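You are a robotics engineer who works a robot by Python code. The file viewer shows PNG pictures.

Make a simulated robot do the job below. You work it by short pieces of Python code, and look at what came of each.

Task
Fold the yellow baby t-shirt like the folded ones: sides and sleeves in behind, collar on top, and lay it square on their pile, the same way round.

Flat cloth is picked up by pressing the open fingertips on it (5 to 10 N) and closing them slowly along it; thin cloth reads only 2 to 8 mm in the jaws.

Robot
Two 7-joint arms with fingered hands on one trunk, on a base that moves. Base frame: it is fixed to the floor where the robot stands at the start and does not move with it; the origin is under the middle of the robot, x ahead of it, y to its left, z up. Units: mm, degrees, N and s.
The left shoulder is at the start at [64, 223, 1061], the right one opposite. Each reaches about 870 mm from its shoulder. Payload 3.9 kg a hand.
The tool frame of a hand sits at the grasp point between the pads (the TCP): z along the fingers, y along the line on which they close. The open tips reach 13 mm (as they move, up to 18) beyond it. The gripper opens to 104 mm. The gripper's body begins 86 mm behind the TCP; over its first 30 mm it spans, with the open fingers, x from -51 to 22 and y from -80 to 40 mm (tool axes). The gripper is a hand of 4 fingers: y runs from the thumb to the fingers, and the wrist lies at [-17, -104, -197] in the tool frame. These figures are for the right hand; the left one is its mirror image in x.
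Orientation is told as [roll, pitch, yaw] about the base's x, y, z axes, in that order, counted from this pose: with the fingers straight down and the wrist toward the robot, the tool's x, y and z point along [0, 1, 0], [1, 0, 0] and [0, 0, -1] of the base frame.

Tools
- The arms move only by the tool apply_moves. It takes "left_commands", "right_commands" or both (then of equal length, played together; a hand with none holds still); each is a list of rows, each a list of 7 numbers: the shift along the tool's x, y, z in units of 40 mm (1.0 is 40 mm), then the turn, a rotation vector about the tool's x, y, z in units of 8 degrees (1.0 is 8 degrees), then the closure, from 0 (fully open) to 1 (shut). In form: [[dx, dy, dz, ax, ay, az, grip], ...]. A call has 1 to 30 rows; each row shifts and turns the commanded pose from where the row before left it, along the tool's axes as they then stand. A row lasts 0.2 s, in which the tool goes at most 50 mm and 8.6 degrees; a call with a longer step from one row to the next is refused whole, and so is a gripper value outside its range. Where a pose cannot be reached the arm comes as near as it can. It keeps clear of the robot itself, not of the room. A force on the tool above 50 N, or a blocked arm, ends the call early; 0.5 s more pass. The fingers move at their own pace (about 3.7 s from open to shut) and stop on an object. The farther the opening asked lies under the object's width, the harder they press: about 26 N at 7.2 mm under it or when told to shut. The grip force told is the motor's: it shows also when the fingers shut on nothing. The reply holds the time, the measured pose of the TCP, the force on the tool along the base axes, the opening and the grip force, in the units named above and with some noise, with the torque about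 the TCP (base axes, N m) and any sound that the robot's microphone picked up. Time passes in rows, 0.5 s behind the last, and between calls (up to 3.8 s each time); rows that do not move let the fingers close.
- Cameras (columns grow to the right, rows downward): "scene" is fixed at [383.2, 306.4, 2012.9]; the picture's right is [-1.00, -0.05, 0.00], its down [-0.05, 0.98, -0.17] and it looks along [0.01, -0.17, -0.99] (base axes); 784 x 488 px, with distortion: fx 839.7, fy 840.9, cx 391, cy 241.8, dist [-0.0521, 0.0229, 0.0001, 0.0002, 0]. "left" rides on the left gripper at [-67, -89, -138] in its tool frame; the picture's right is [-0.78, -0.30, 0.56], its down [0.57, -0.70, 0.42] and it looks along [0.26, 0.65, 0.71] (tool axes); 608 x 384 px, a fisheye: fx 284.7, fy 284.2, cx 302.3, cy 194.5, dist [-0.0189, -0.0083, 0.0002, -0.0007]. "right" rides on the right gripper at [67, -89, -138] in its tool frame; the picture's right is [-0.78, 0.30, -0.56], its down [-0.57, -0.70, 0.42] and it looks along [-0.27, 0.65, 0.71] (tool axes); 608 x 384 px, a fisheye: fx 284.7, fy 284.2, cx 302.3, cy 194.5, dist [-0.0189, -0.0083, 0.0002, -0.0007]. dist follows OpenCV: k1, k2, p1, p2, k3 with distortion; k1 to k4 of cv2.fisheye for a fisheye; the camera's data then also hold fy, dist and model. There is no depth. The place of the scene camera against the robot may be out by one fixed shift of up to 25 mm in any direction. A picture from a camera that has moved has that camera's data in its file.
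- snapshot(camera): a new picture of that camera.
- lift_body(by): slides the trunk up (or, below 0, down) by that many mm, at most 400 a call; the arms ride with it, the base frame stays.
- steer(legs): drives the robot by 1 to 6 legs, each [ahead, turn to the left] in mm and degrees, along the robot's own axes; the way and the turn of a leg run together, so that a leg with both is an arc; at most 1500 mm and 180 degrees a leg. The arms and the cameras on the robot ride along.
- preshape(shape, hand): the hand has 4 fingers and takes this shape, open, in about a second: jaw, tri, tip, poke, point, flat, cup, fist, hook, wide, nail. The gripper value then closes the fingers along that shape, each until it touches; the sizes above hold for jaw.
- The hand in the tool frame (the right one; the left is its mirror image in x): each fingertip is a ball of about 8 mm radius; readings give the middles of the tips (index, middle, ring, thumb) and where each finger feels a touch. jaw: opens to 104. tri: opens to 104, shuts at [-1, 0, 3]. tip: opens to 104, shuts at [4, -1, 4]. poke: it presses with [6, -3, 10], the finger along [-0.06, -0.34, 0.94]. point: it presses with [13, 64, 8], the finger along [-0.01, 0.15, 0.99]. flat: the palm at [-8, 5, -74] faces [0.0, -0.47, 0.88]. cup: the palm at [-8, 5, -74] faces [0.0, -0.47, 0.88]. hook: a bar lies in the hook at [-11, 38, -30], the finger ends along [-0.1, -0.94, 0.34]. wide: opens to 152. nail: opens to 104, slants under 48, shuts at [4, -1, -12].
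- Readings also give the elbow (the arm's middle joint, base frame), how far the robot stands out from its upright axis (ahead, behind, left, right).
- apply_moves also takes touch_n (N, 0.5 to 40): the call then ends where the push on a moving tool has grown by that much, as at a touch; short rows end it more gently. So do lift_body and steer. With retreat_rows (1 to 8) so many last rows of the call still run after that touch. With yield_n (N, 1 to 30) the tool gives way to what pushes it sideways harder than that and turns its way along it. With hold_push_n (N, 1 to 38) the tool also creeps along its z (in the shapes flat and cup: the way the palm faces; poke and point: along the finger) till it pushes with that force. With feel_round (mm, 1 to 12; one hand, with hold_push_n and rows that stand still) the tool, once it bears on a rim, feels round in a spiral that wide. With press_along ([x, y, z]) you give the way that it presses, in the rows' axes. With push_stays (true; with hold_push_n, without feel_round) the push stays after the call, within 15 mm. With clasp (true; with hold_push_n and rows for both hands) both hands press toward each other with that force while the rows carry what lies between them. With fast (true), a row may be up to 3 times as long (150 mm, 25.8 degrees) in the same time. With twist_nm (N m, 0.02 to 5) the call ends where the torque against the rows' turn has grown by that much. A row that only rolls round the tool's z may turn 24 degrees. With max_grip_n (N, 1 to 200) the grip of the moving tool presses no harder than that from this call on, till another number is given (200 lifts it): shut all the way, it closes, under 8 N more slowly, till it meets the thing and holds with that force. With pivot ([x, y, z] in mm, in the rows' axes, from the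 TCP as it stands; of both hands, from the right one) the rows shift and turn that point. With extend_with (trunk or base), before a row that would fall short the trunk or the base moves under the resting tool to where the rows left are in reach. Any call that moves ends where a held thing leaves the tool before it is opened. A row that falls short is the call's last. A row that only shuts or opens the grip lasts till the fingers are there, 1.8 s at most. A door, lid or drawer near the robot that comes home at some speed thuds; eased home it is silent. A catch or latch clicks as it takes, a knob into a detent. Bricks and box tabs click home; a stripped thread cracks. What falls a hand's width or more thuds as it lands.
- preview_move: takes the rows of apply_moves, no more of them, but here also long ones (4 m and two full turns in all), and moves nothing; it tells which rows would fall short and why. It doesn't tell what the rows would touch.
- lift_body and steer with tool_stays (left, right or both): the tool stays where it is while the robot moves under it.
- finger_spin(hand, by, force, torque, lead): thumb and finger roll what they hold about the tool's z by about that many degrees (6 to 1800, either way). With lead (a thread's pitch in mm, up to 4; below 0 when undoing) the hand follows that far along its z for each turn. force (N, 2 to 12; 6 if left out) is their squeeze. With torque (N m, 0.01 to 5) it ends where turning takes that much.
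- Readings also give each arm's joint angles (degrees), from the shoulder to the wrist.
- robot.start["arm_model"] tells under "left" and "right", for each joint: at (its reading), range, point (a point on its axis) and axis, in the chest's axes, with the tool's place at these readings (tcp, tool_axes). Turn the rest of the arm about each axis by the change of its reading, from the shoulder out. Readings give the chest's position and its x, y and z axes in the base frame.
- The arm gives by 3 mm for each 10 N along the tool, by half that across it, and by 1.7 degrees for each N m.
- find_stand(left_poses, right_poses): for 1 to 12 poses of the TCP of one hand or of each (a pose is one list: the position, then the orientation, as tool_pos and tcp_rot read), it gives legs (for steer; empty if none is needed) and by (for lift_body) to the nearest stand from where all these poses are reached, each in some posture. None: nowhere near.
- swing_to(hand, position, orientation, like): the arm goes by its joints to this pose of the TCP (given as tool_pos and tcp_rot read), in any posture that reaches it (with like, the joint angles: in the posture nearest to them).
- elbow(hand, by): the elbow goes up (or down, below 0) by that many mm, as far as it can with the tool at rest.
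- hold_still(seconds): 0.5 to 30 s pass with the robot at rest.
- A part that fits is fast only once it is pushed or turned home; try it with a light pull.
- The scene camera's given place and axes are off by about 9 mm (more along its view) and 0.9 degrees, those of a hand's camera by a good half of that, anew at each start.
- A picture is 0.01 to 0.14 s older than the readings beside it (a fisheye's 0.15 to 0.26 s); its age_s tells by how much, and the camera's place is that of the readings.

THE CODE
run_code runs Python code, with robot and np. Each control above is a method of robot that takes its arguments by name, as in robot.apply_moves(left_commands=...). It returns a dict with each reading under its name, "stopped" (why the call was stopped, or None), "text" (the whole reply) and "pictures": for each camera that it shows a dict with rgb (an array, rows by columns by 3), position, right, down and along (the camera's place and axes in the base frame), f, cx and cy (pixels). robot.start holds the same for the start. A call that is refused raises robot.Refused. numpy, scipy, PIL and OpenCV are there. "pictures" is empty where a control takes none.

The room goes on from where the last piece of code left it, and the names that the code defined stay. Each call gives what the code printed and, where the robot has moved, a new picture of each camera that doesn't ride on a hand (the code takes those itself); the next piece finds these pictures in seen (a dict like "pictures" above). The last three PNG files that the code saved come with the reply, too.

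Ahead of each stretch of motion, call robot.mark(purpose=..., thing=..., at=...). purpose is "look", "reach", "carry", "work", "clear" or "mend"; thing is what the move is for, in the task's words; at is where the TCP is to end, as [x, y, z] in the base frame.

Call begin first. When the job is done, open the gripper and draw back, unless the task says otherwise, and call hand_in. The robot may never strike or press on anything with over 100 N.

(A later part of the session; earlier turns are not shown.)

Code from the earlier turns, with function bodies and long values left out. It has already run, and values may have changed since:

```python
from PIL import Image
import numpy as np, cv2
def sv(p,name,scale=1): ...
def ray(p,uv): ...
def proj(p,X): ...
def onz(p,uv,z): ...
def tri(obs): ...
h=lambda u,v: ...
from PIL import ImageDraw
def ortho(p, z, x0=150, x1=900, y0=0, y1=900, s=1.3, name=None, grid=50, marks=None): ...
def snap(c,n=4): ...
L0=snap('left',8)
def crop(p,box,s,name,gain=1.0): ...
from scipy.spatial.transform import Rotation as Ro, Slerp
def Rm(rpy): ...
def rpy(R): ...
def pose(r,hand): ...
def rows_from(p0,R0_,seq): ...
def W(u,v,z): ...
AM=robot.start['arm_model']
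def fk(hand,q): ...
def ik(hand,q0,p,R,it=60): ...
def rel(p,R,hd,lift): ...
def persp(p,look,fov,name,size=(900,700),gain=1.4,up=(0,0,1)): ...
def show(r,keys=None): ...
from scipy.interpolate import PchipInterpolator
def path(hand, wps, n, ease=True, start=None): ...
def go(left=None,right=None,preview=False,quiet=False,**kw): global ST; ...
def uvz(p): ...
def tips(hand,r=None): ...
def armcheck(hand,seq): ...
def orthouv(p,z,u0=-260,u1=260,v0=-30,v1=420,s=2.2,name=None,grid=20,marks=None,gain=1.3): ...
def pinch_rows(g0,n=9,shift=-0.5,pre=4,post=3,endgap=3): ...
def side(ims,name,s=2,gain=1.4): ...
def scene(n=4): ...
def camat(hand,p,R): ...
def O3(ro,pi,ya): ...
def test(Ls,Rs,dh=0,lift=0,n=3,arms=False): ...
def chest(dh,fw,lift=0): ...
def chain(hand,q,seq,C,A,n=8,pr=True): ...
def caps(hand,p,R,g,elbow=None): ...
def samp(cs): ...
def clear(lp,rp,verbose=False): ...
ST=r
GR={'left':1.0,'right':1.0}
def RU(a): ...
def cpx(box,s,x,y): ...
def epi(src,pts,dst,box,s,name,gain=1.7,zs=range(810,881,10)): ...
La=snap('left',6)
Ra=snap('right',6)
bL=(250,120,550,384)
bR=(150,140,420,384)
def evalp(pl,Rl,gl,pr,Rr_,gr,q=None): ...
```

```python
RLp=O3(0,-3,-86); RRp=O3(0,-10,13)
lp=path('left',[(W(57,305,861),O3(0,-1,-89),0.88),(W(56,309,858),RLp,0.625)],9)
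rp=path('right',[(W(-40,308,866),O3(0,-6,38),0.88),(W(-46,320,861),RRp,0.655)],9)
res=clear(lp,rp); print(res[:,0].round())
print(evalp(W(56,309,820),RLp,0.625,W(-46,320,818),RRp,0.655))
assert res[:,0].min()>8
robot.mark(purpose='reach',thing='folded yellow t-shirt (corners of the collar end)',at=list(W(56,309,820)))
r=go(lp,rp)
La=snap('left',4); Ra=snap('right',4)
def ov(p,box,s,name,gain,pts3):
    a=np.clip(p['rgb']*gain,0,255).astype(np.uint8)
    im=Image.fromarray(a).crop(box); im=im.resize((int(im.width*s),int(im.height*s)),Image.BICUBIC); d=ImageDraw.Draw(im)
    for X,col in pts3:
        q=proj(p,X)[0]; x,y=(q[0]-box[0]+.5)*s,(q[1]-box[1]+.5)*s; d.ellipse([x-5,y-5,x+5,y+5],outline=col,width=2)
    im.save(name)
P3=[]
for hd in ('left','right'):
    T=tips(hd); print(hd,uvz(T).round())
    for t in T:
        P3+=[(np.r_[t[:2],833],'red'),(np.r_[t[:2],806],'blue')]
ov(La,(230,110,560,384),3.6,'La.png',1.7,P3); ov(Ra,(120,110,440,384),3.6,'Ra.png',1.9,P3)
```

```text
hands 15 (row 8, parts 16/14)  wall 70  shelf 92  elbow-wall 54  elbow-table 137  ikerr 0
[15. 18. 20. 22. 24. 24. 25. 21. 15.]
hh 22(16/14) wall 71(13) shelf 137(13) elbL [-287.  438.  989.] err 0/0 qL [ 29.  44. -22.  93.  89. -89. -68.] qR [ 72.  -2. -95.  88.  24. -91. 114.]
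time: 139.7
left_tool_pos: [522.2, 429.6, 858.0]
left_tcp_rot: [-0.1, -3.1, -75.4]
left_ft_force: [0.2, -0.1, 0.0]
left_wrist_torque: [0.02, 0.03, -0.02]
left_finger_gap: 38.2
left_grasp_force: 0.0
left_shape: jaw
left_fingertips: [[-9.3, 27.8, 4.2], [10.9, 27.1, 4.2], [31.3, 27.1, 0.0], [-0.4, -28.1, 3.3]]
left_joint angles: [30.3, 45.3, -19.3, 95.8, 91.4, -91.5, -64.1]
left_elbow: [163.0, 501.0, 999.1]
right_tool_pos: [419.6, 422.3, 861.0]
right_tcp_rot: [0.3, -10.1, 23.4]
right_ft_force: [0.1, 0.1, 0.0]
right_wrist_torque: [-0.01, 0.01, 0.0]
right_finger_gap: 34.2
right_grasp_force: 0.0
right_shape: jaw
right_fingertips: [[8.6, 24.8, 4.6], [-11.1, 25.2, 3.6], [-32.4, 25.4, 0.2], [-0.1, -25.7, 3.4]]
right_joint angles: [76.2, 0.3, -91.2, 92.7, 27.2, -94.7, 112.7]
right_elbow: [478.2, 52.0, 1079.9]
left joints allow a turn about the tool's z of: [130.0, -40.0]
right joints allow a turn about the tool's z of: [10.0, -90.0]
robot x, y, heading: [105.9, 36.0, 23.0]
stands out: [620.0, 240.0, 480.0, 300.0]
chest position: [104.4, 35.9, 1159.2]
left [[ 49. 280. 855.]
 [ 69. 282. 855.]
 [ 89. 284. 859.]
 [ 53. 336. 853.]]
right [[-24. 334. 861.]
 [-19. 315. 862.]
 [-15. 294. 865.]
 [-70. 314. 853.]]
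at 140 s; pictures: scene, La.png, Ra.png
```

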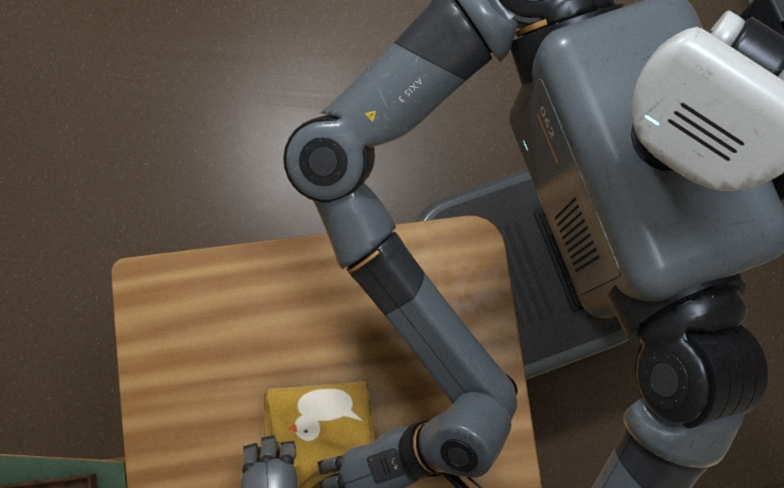

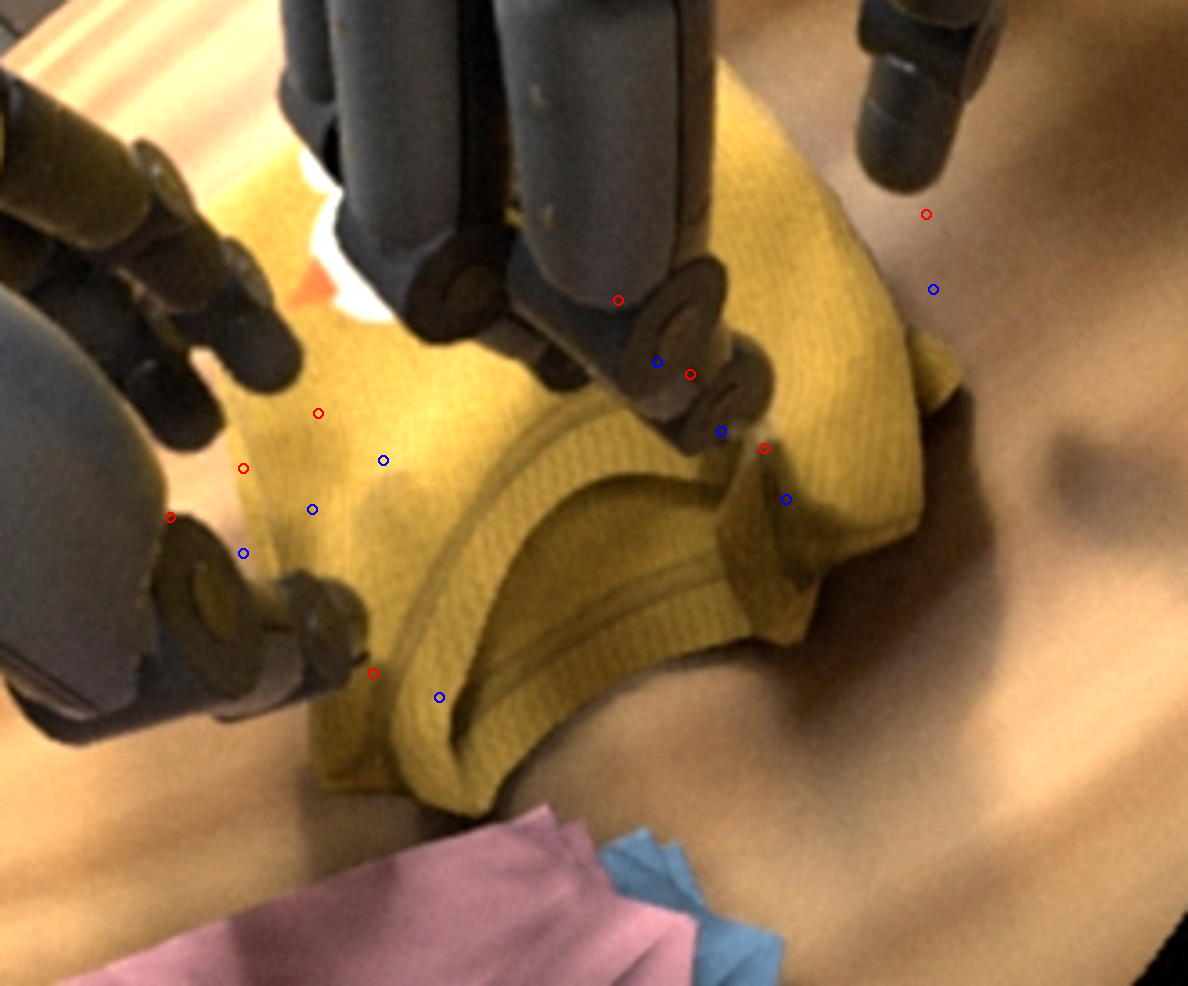

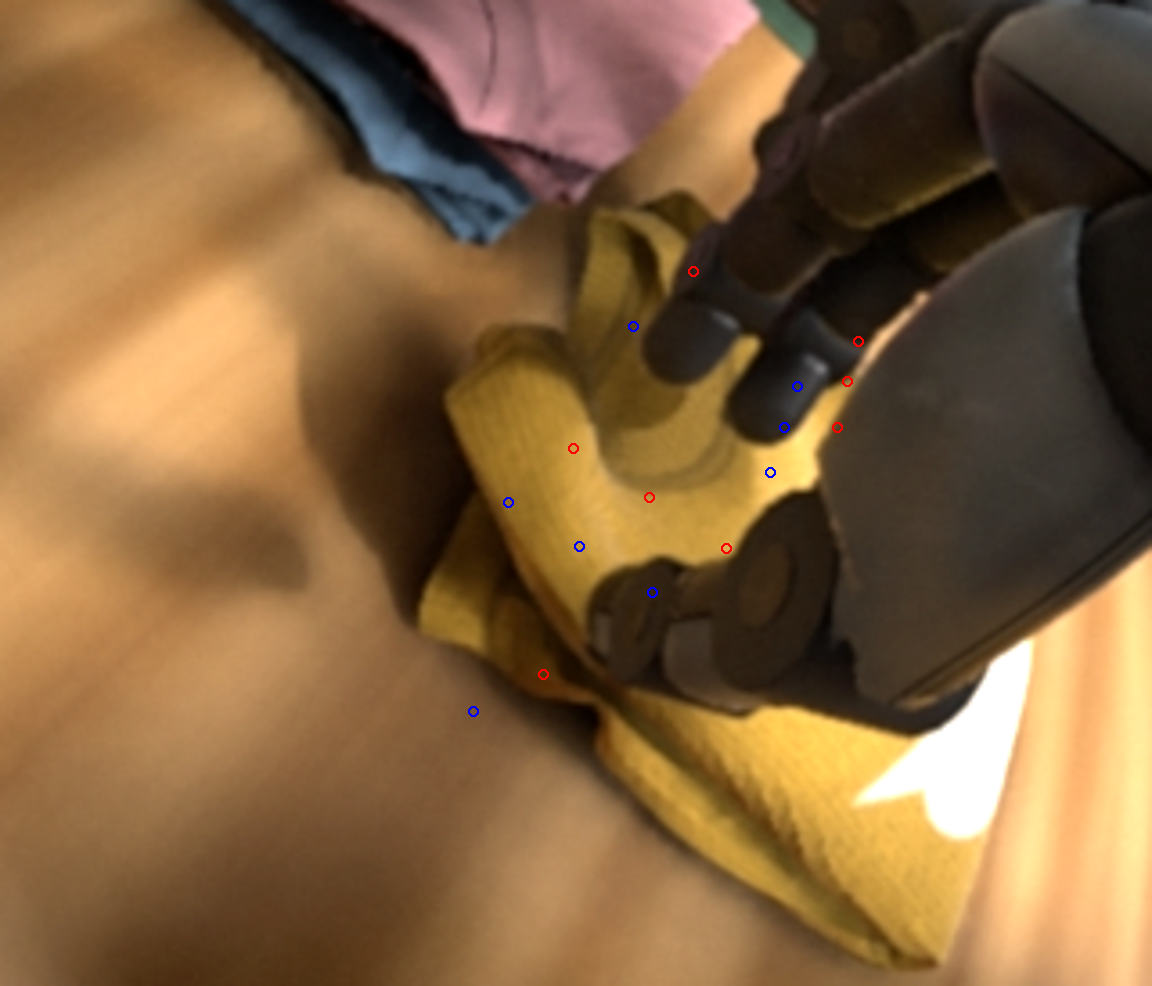

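```python
lp=path('left',[(W(56,308,820),RLp,0.625)],6,ease=False)
rp=path('right',[(W(-48,321,817),RRp,0.655)],6,ease=False)
r=go(lp,rp,touch_n=2.5)
La=snap('left',4); Ra=snap('right',4)
for hd in ('left','right'): print(hd,uvz(pose(ST,hd)[0]).round(),uvz(tips(hd)).round().tolist())
crop(La,(230,110,560,384),3.6,'La.png',1.7); crop(Ra,(120,110,440,384),3.6,'Ra.png',1.9)
```

```text
time: 142.3
left_tool_pos: [522.3, 429.2, 822.2]
left_tcp_rot: [-0.1, -3.0, -75.5]
left_ft_force: [0.2, -0.4, 0.8]
left_wrist_torque: [0.05, 0.03, 0.0]
left_finger_gap: 38.9
left_grasp_force: 0.1
left_shape: jaw
left_fingertips: [[-9.3, 27.8, 4.2], [11.2, 27.6, 3.7], [31.3, 27.1, 0.0], [-0.4, -28.1, 3.3]]
left_joint angles: [28.8, 43.6, -21.3, 93.0, 89.1, -88.9, -67.6]
left_elbow: [161.2, 493.9, 988.9]
right_tool_pos: [418.6, 422.7, 818.9]
right_tcp_rot: [-0.3, -9.9, 23.6]
right_ft_force: [0.2, 0.3, 0.9]
right_wrist_torque: [-0.03, -0.02, -0.01]
right_finger_gap: 34.9
right_grasp_force: 0.0
right_shape: jaw
right_fingertips: [[8.6, 24.8, 4.6], [-10.4, 25.9, 4.0], [-32.4, 25.4, 0.2], [0.5, -27.3, 3.3]]
right_joint angles: [73.8, -1.9, -95.7, 87.7, 25.4, -90.9, 114.6]
right_elbow: [468.2, 54.9, 1065.1]
left joints allow a turn about the tool's z of: [130.0, -40.0]
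right joints allow a turn about the tool's z of: [10.0, -100.0]
robot x, y, heading: [105.9, 36.0, 23.0]
stands out: [620.0, 240.0, 480.0, 300.0]
chest position: [104.4, 35.6, 1159.6]
stopped in row 6 (right hand): the force on the tool changed by as much as was asked; the commanded pose now lies on the row's line, as far along as the tool got
left [ 56. 308. 822.] [[49.0, 280.0, 819.0], [69.0, 281.0, 820.0], [89.0, 283.0, 824.0], [53.0, 336.0, 817.0]]
right [-47. 321. 819.] [[-25.0, 335.0, 819.0], [-19.0, 316.0, 819.0], [-16.0, 295.0, 823.0], [-73.0, 315.0, 811.0]]
at 142 s; pictures: scene, La.png, Ra.png
```

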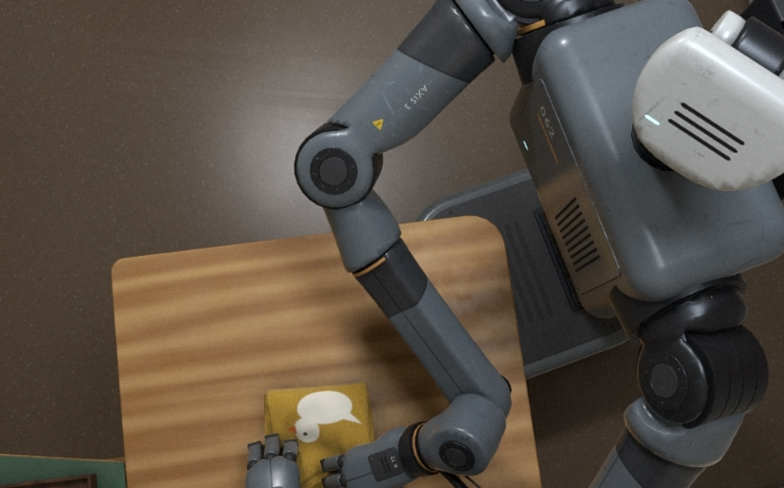

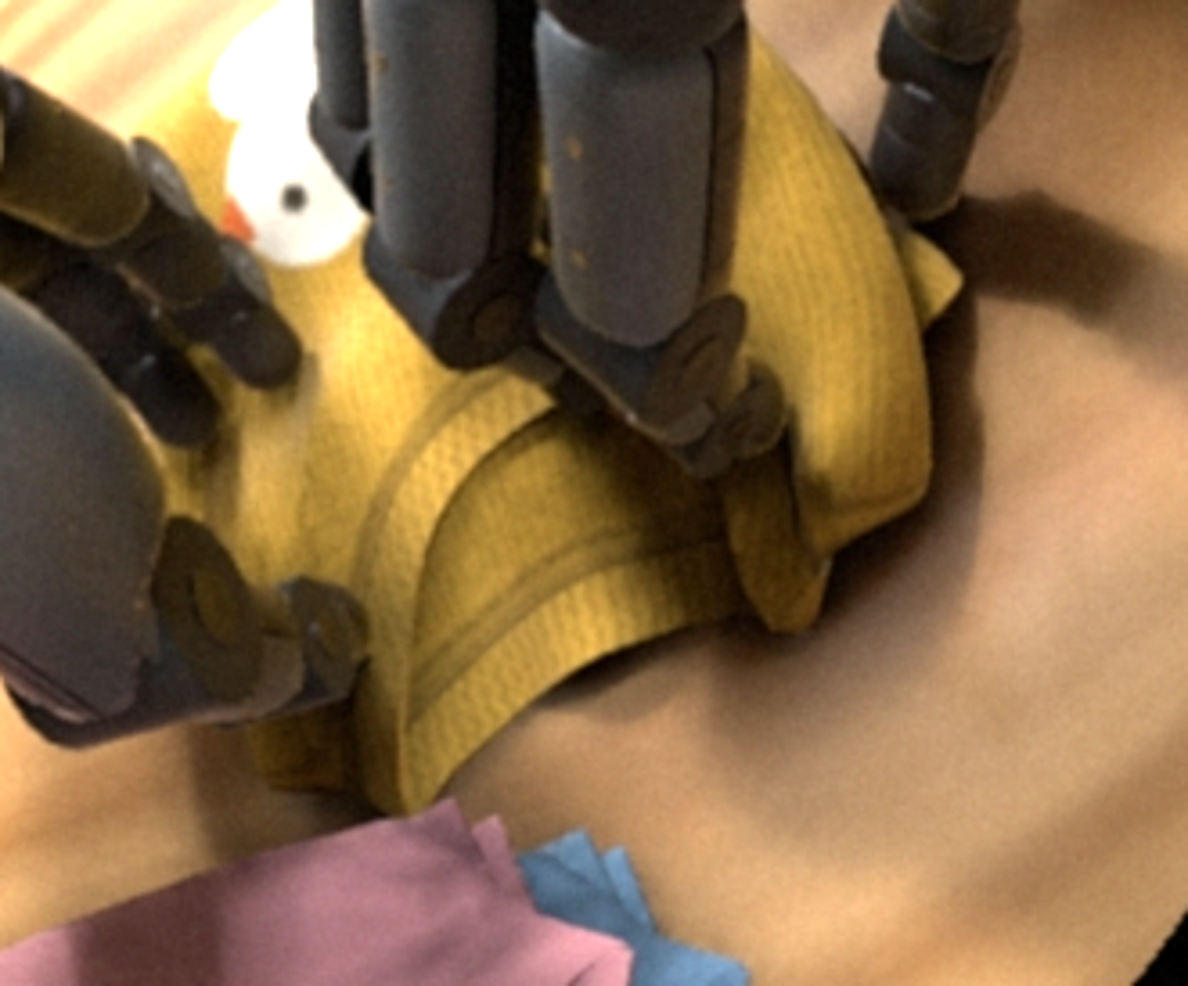

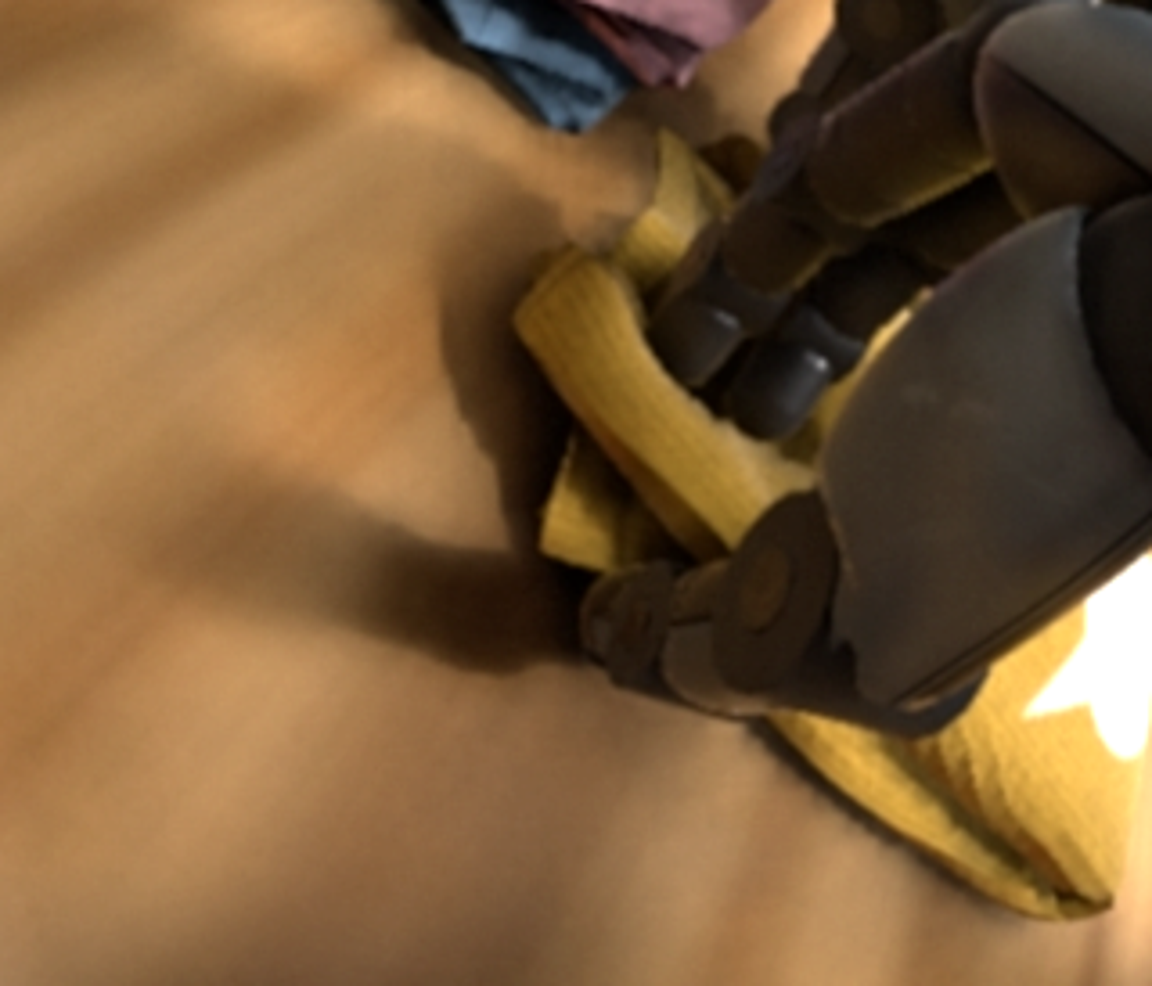

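```python
r=robot.apply_moves(left_commands=pinch_rows(0.625,12,shift=0),right_commands=pinch_rows(0.655,12,shift=0),hold_push_n=7)
ST=r; GR['left']=1.0; GR['right']=1.0; show(r)
La=snap('left',4); Ra=snap('right',4); S1=scene(3)
for hd in ('left','right'): print(hd,uvz(pose(ST,hd)[0]).round(),uvz(tips(hd)).round().tolist())
crop(La,(230,110,560,384),3.6,'La.png',1.7); crop(Ra,(120,110,440,384),3.6,'Ra.png',1.9); crop(S1,(240,370,420,488),6,'S1.png',1.5)
```

```text
time: 148.5
left_tool_pos: [522.3, 427.1, 818.5]
left_tcp_rot: [-0.1, -3.1, -75.5]
left_ft_force: [-1.8, -1.1, 7.4]
left_mean force: [-0.33, -0.9, 6.43]
left_wrist_torque: [-0.01, 0.08, 0.0]
left_finger_gap: 10.8
left_grasp_force: 25.8
left_shape: jaw
left_fingertips: [[-7.9, 12.9, 3.5], [11.0, 12.9, 3.3], [29.7, 8.9, -0.2], [0.2, -7.4, 0.4]]
left_joint angles: [28.8, 43.2, -21.6, 92.5, 88.9, -88.6, -68.0]
left_elbow: [161.9, 493.1, 988.0]
right_tool_pos: [421.3, 422.9, 816.0]
right_tcp_rot: [-0.3, -10.6, 23.5]
right_ft_force: [3.6, 1.6, 8.4]
right_mean force: [1.75, 0.8, 6.84]
right_wrist_torque: [-0.02, -0.19, 0.04]
right_finger_gap: 13.7
right_grasp_force: 26.0
right_shape: jaw
right_fingertips: [[7.9, 14.5, 3.0], [-11.3, 16.8, 3.1], [-31.0, 13.0, 0.8], [0.5, -5.1, -0.3]]
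right_joint angles: [73.5, -2.1, -96.2, 86.9, 24.7, -90.6, 114.6]
right_elbow: [466.9, 55.0, 1063.0]
left joints allow a turn about the tool's z of: [130.0, -40.0]
right joints allow a turn about the tool's z of: [10.0, -100.0]
robot x, y, heading: [105.9, 36.0, 23.0]
stands out: [620.0, 240.0, 480.0, 300.0]
chest position: [103.5, 34.4, 1159.8]
left [ 55. 306. 818.] [[49.0, 293.0, 816.0], [67.0, 294.0, 816.0], [86.0, 299.0, 819.0], [55.0, 313.0, 818.0]]
right [-45. 320. 816.] [[-32.0, 331.0, 816.0], [-25.0, 313.0, 816.0], [-25.0, 293.0, 818.0], [-50.0, 320.0, 815.0]]
at 150 s; pictures: scene, La.png, Ra.png, S1.png
```

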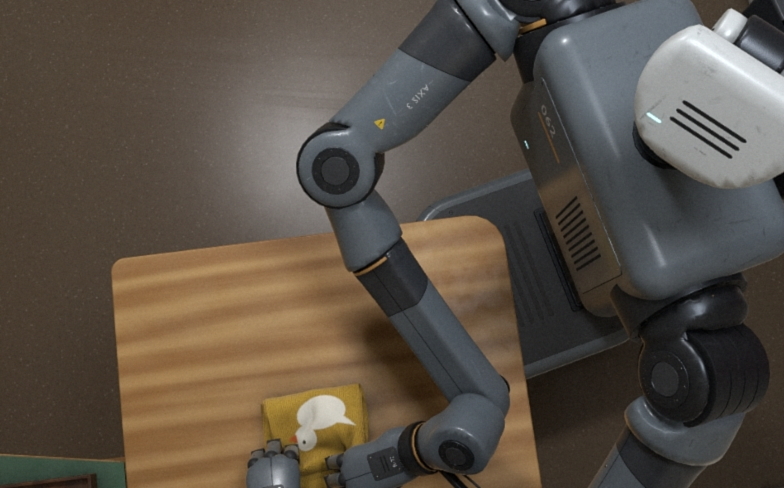

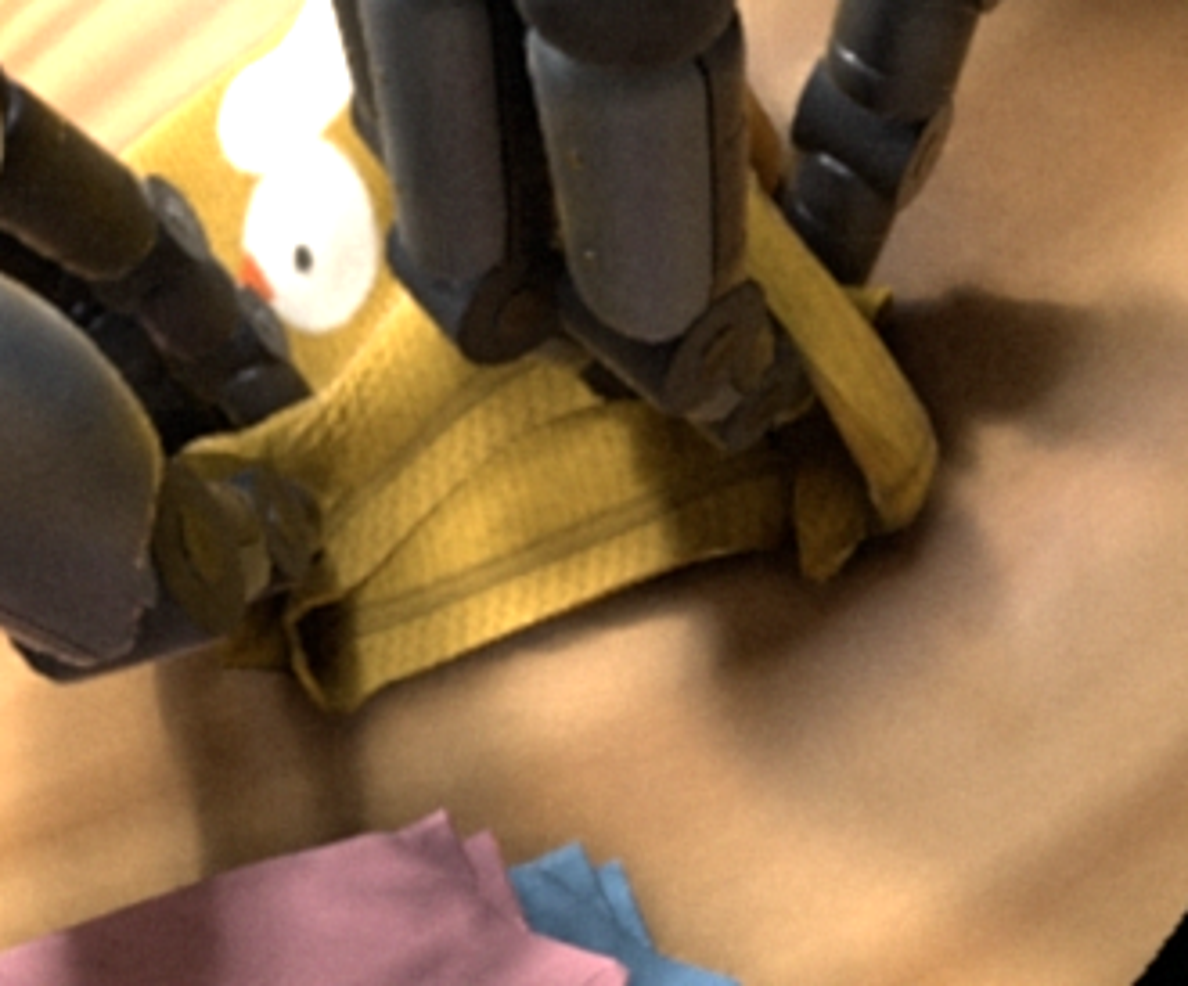

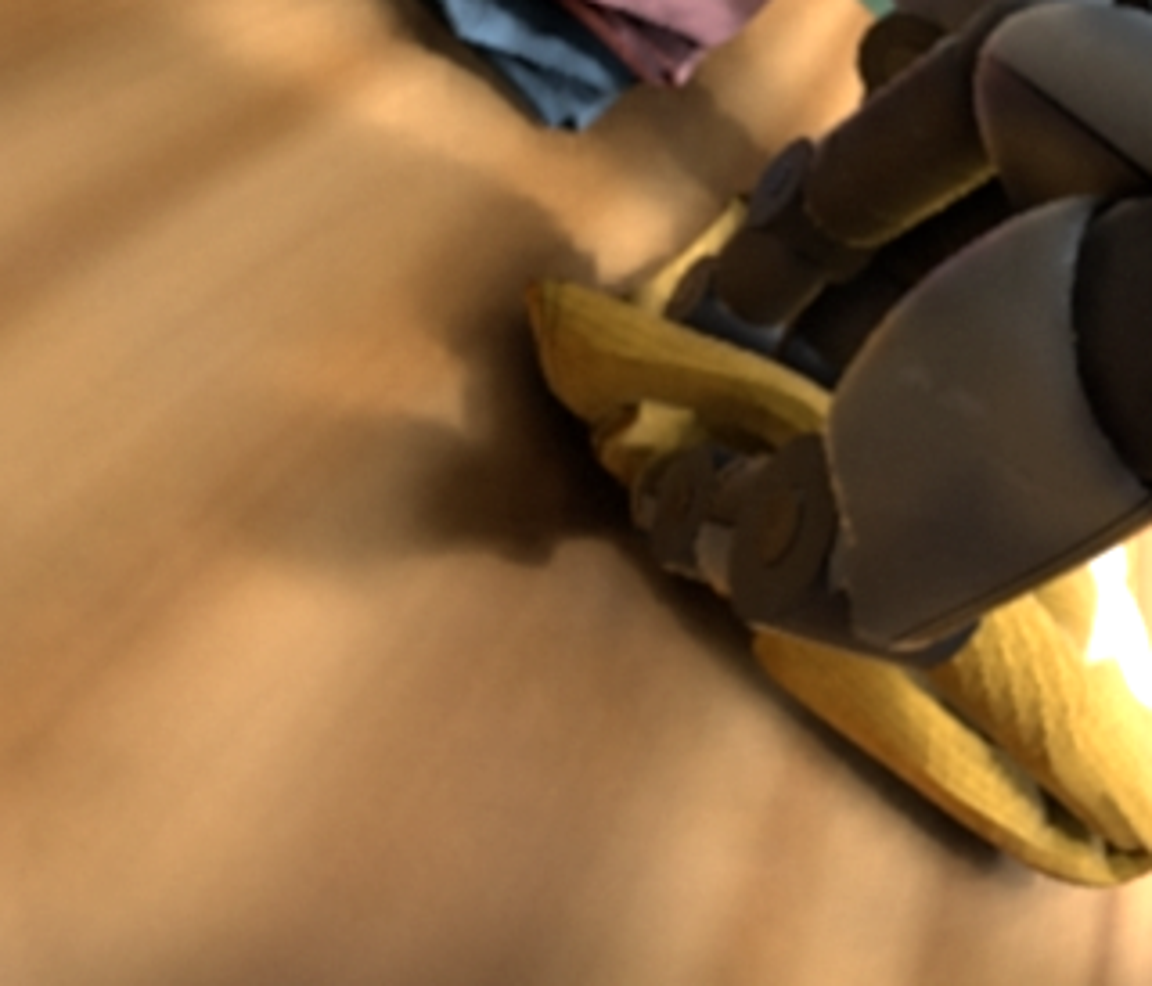

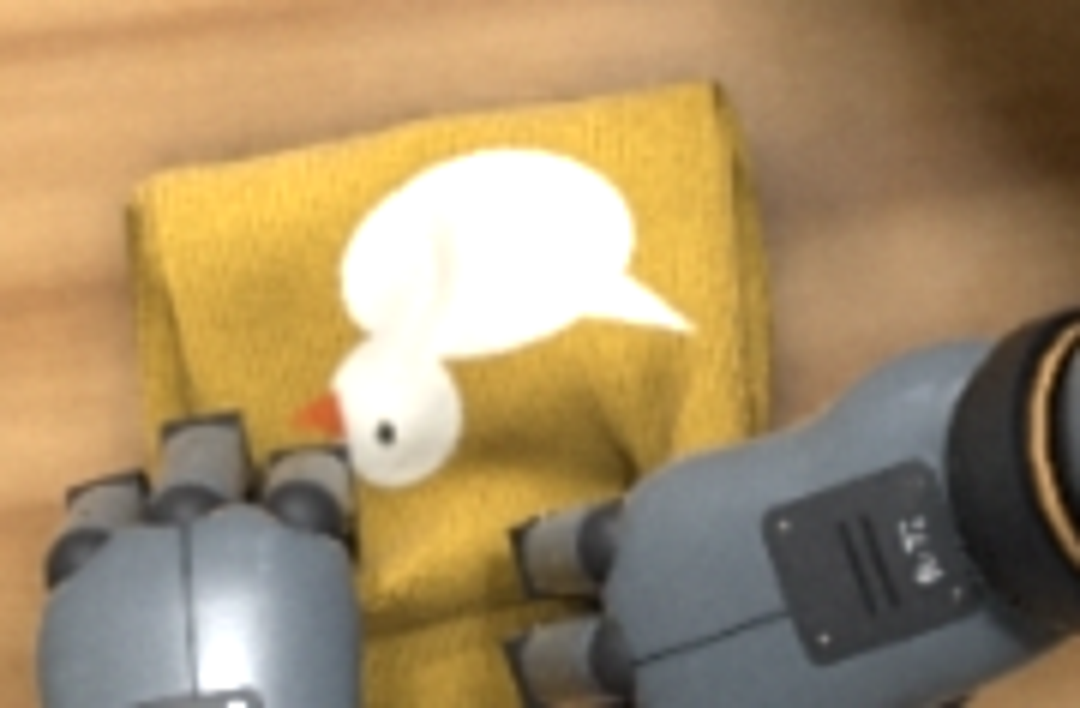

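```python
robot.mark(purpose='carry',thing='folded yellow t-shirt (to the pile)',at=list(W(80,493,868)))
lp=path('left',[(W(55,303,838),RLp,1.0),(W(55,288,878),O3(0,-3,-86),1.0)],7)
rp=path('right',[(W(-45,319,838),RRp,1.0),(W(-45,311,886),O3(0,-10,14),1.0)],7)
res=clear(lp,rp); print(res[:,0].round())
assert res[:,0].min()>6
r=go(lp,rp)
La=snap('left',4); Ra=snap('right',4); S1=scene(3)
for hd in ('left','right'): print(hd,uvz(pose(ST,hd)[0]).round())
crop(La,(230,110,560,384),3.6,'La.png',1.7); crop(Ra,(120,110,440,384),3.6,'Ra.png',1.9); crop(S1,(240,370,420,488),6,'S1.png',1.5)
```

```text
hands 13 (row 4, parts 16/14)  wall 73  shelf 79  elbow-wall 57  elbow-table 128  ikerr 0
[19. 17. 15. 14. 13. 14. 14.]
time: 152.3
left_tool_pos: [525.5, 410.4, 874.6]
left_tcp_rot: [-0.1, -3.0, -75.4]
left_ft_force: [-1.3, -0.5, -0.2]
left_wrist_torque: [0.05, 0.05, 0.0]
left_finger_gap: 8.6
left_grasp_force: 26.1
left_shape: jaw
left_fingertips: [[-7.5, 12.0, 4.6], [11.0, 12.9, 3.3], [30.2, 7.2, -0.4], [0.2, -7.4, 0.4]]
left_joint angles: [31.0, 44.8, -19.3, 99.0, 91.2, -91.7, -60.1]
left_elbow: [166.9, 500.1, 1000.0]
right_tool_pos: [421.9, 414.1, 882.9]
right_tcp_rot: [0.2, -9.3, 24.5]
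right_ft_force: [1.7, 0.0, -0.5]
right_wrist_torque: [-0.01, -0.01, -0.02]
right_finger_gap: 12.6
right_grasp_force: 26.5
right_shape: jaw
right_fingertips: [[7.9, 14.5, 3.0], [-10.9, 16.8, 3.5], [-30.2, 11.6, 0.5], [1.2, -5.6, 0.4]]
right_joint angles: [76.7, 3.1, -88.5, 96.9, 28.2, -96.3, 110.4]
right_elbow: [488.0, 44.1, 1086.0]
left joints allow a turn about the tool's z of: [30.0, -30.0]
right joints allow a turn about the tool's z of: [10.0, -90.0]
robot x, y, heading: [105.9, 36.0, 23.0]
stands out: [620.0, 240.0, 480.0, 290.0]
chest position: [104.9, 35.5, 1159.8]
left [ 56. 289. 875.]
right [-46. 311. 883.]
at 152 s; pictures: scene, La.png, Ra.png, S1.png
```

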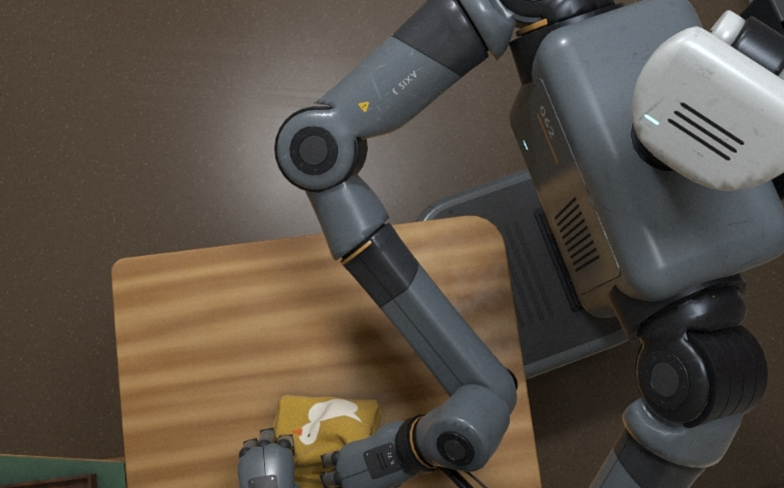

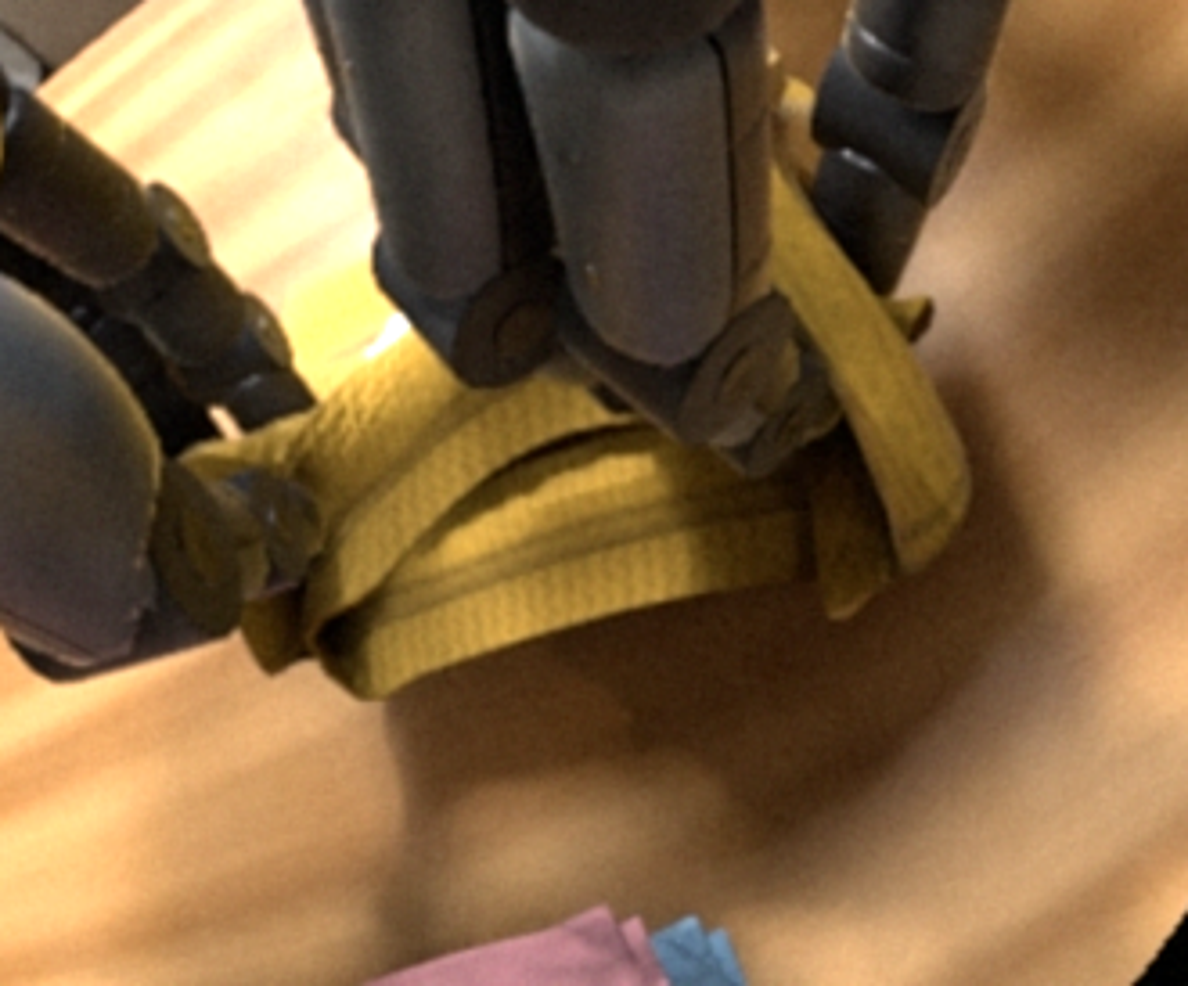

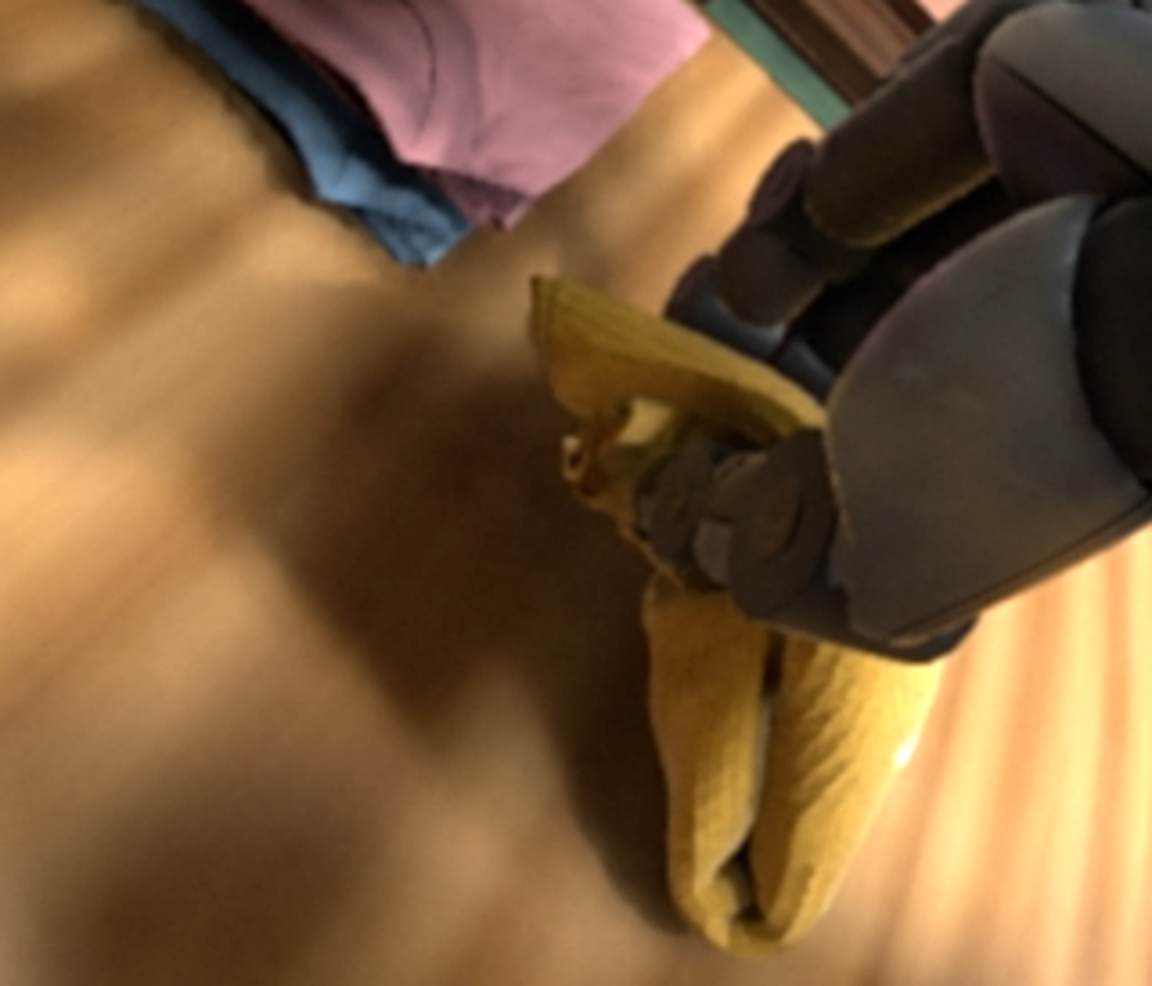

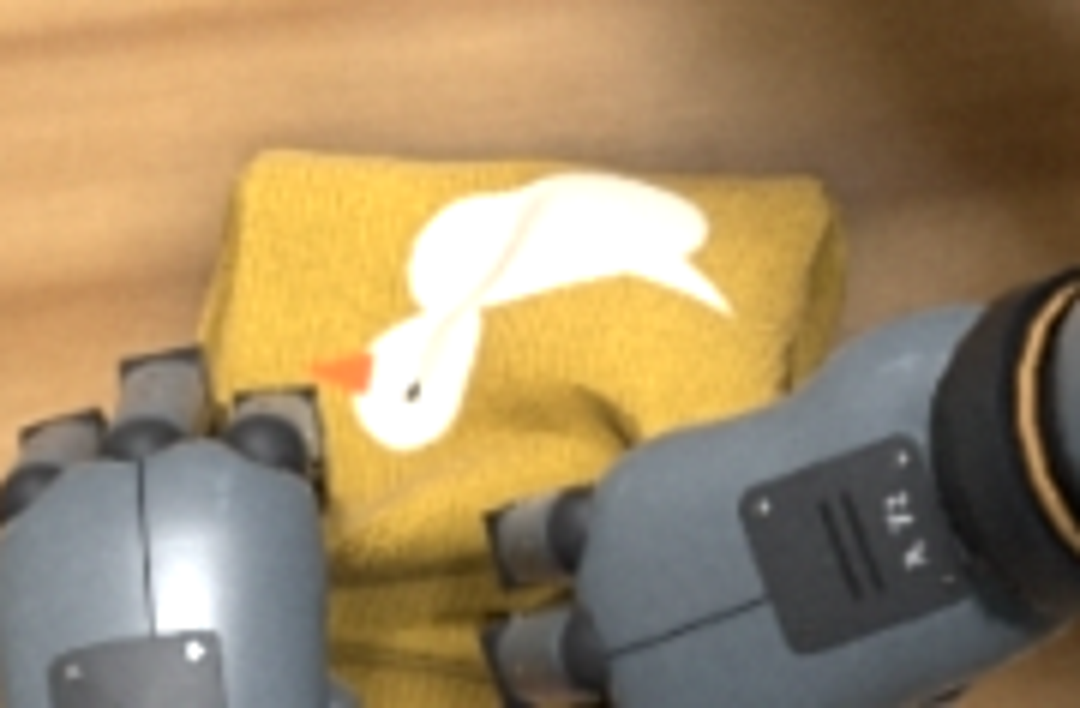

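```python
def key(cu,cv,z,psi,db,dz,lo,ro,sep=100):
    a=np.array([np.cos(np.radians(psi)),np.sin(np.radians(psi))]); b=np.array([-a[1],a[0]]); c=np.array([cu,cv])
    l=c+sep/2*a+db/2*b; r_=c-sep/2*a-db/2*b
    return (W(*l,z+dz/2),O3(*lo),1.0),(W(*r_,z-dz/2),O3(*ro),1.0)
def twopath(keys,n,ease=True):
    # same timing for both hands
    st=[(pose(ST,'left')),(pose(ST,'right'))]; out=[]
    Pm=[(st[0][0]+st[1][0])/2]+[(k[0][0]+k[1][0])/2 for k in keys]
    Rl=[st[0][1]]+[k[0][1] for k in keys]
    d=[max(np.linalg.norm(Pm[i+1]-Pm[i]),3*np.degrees(Ro.from_matrix(Rl[i].T@Rl[i+1]).magnitude()),1e-3) for i in range(len(keys))]
    s=np.r_[0,np.cumsum(d)]; s/=s[-1]; t=np.arange(1,n+1)/n
    if ease: t=np.clip(0.4*t+0.6*(3*t**2-2*t**3),0,1)
    for j,hd in enumerate(('left','right')):
        pp=PchipInterpolator(s,np.array([st[j][0]]+[k[j][0] for k in keys]))(t)
        rr=Slerp(s,Ro.from_matrix(np.array([st[j][1]]+[k[j][1] for k in keys])))(t).as_matrix()
        gg=np.interp(t,s,[GR[hd]]+[k[j][2] for k in keys])
        out.append([(pp[i],rr[i],gg[i]) for i in range(n)])
    return out
keys=[key(18,283,945,8,-17,-8,(0,-12,-78),(0,-11,24)),
      key(60,288,988,35,-15,-8,(0,-24,-51),(0,-13,47)),
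      key(105,320,996,58,-15,-8,(0,-27,-28),(-3,-15,63)),
      key(150,375,996,78,-15,-8,(0,-28,-7),(-6,-17,77)),
      key(178,438,992,92,-15,-8,(0,-28,8),(-8,-18,85))]
lp,rp=twopath(keys,28)
res=clear(lp,rp,True); print(np.round([np.linalg.norm(a[0]-b[0]) for a,b in zip(lp,rp)]))
r=go(lp,rp,preview=True); print(r['text'])
print(evalp(*lp[-1],*rp[-1]))
```

```text
[[ 20.  16.  14.  71.  78.  55. 138.   0.]
 [ 27.  16.  14.  71.  71.  55. 139.   0.]
 [ 31.   1.   5.  70.  64.  54. 140.   0.]
 [ 30.   1.   5.  69.  57.  53. 141.   0.]
 [ 29.   1.   5.  69.  50.  53. 142.   0.]
 [ 28.   1.   5.  69.  44.  53. 142.   0.]
 [ 27.   1.   5.  68.  39.  52. 142.   0.]
 [ 26.   1.   5.  63.  35.  51. 139.   0.]
 [ 24.   1.   5.  57.  32.  50. 136.   0.]
 [ 24.   1.   5.  51.  30.  49. 134.   0.]
 [ 24.   1.   5.  44.  30.  49. 130.   0.]
 [ 26.   1.   5.  39.  32.  50. 126.   0.]
 [ 27.   1.   5.  38.  33.  50. 122.   0.]
 [ 28.   1.   5.  39.  33.  50. 120.   0.]
 [ 29.   1.   5.  39.  33.  50. 118.   0.]
 [ 30.   1.   5.  40.  35.  51. 116.   0.]
 [ 32.   1.   5.  42.  36.  53. 113.   0.]
 [ 34.   1.   5.  43.  37.  55. 112.   0.]
 [ 35.   1.   5.  44.  38.  57. 109.   0.]
 [ 36.   1.   5.  45.  39.  60. 107.   0.]
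 [ 37.   1.   5.  46.  39.  63. 104.   0.]
 [ 38.   1.   3.  44.  40.  65. 103.   0.]
 [ 38.   1.   3.  42.  40.  67. 102.   0.]
 [ 39.   1.   3.  39.  41.  69. 102.   0.]
 [ 39.   1.   3.  36.  42.  70. 101.   0.]
 [ 39.   8.   1.  33.  42.  72. 101.   0.]
 [ 38.   8.   1.  25.  43.  73. 100.   0.]
 [ 38.   8.   1.  19.  44.  74. 100.   0.]]
hands 20 (row 0, parts 16/14)  wall 19  shelf 30  elbow-wall 49  elbow-table 100  ikerr 0
[104. 104. 104. 104. 103. 102. 102. 101. 100.  99. 100. 101. 102. 102.
 101. 101. 102. 102. 102. 101. 101. 102. 102. 102. 102. 102. 102. 101.]
every row is in reach
left_commands max step 16.14838373616658 5.68689678375513
right_commands max step 17.728679813181284 4.355746802561507
every row is in reach
left fingertips at the last pose, as now bent (base frame): [[631.0, 624.0, 992.0], [626.0, 643.0, 992.0], [613.0, 659.0, 993.0], [611.0, 626.0, 986.0]]
right fingertips at the last pose, as now bent (base frame): [[613.0, 543.0, 997.0], [632.0, 544.0, 999.0], [651.0, 541.0, 1003.0], [622.0, 523.0, 994.0]]
hh 38(8/1) wall 19(5) shelf 44(13) elbL [-314.  426.  964.] err 0/0 qL [ 21.  39.  -3. 102.  30. -53.  14.] qR [ 96.  12. -85.  57. 105. -27. -14.]
at 152 s; pictures: scene
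```

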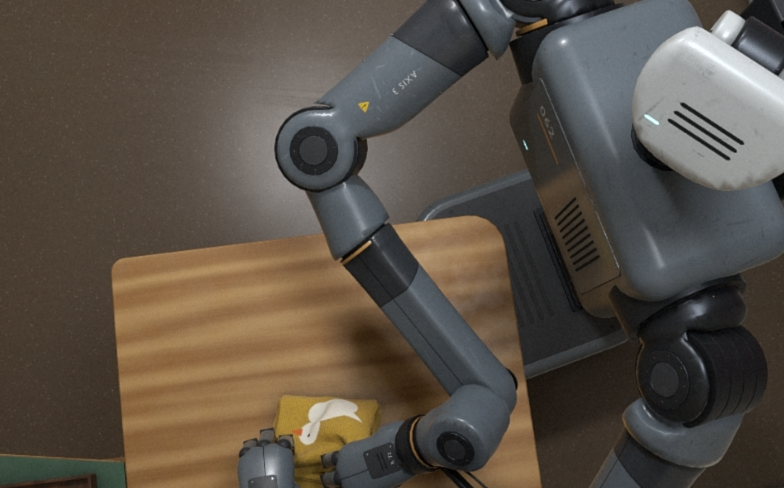

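```python
keys=[key(18,283,945,8,-17,-8,(0,-13,-78),(0,-11,24)),
      key(50,284,982,28,-15,-8,(0,-23,-58),(0,-12,41)),
      key(85,302,993,48,-15,-8,(0,-27,-38),(-2,-14,56))]
lp,rp=twopath(keys,16)
res=clear(lp,rp)
r=go(lp,rp)
La=snap('left',4); Ra=snap('right',4); S1=scene(3)
for hd in ('left','right'): print(hd,uvz(pose(ST,hd)[0]).round())
crop(La,(100,40,560,384),2.6,'La.png',1.7); crop(Ra,(60,40,520,384),2.6,'Ra.png',1.9); crop(S1,(190,340,420,488),5,'S1.png',1.5)
```

```text
hands 20 (row 0, parts 16/14)  wall 37  shelf 34  elbow-wall 51  elbow-table 115  ikerr 0
time: 156.1
left_tool_pos: [584.2, 466.2, 990.2]
left_tcp_rot: [0.1, -27.0, -28.1]
left_ft_force: [-0.3, -1.9, 0.0]
left_wrist_torque: [0.03, 0.07, 0.02]
left_finger_gap: 3.2
left_grasp_force: 25.8
left_shape: jaw
left_fingertips: [[-7.5, 11.3, 3.8], [10.8, 13.1, 5.4], [30.0, 4.1, 0.0], [3.7, -6.4, 0.8]]
left_joint angles: [19.1, 44.4, -0.6, 111.4, 80.1, -63.3, -25.5]
left_elbow: [116.0, 493.9, 977.0]
right_tool_pos: [519.9, 389.8, 996.3]
right_tcp_rot: [-1.8, -13.9, 66.0]
right_ft_force: [0.7, 1.6, -0.2]
right_wrist_torque: [-0.02, 0.02, -0.01]
right_finger_gap: 12.6
right_grasp_force: 26.4
right_shape: jaw
right_fingertips: [[8.1, 15.6, 3.4], [-10.9, 16.8, 3.5], [-30.2, 11.6, 0.5], [2.6, -3.9, 0.3]]
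right_joint angles: [79.7, 35.6, -77.9, 114.0, 36.8, -58.3, 66.4]
right_elbow: [560.0, -88.9, 1152.0]
left joints allow a turn about the tool's z of: [160.0, -100.0]
right joints allow a turn about the tool's z of: [120.0, -210.0]
robot x, y, heading: [105.9, 36.0, 23.0]
stands out: [660.0, 240.0, 490.0, 350.0]
chest position: [104.8, 35.5, 1159.8]
left [123. 333. 990.]
right [ 46. 270. 996.]
at 158 s; pictures: scene, La.png, Ra.png, S1.png
```

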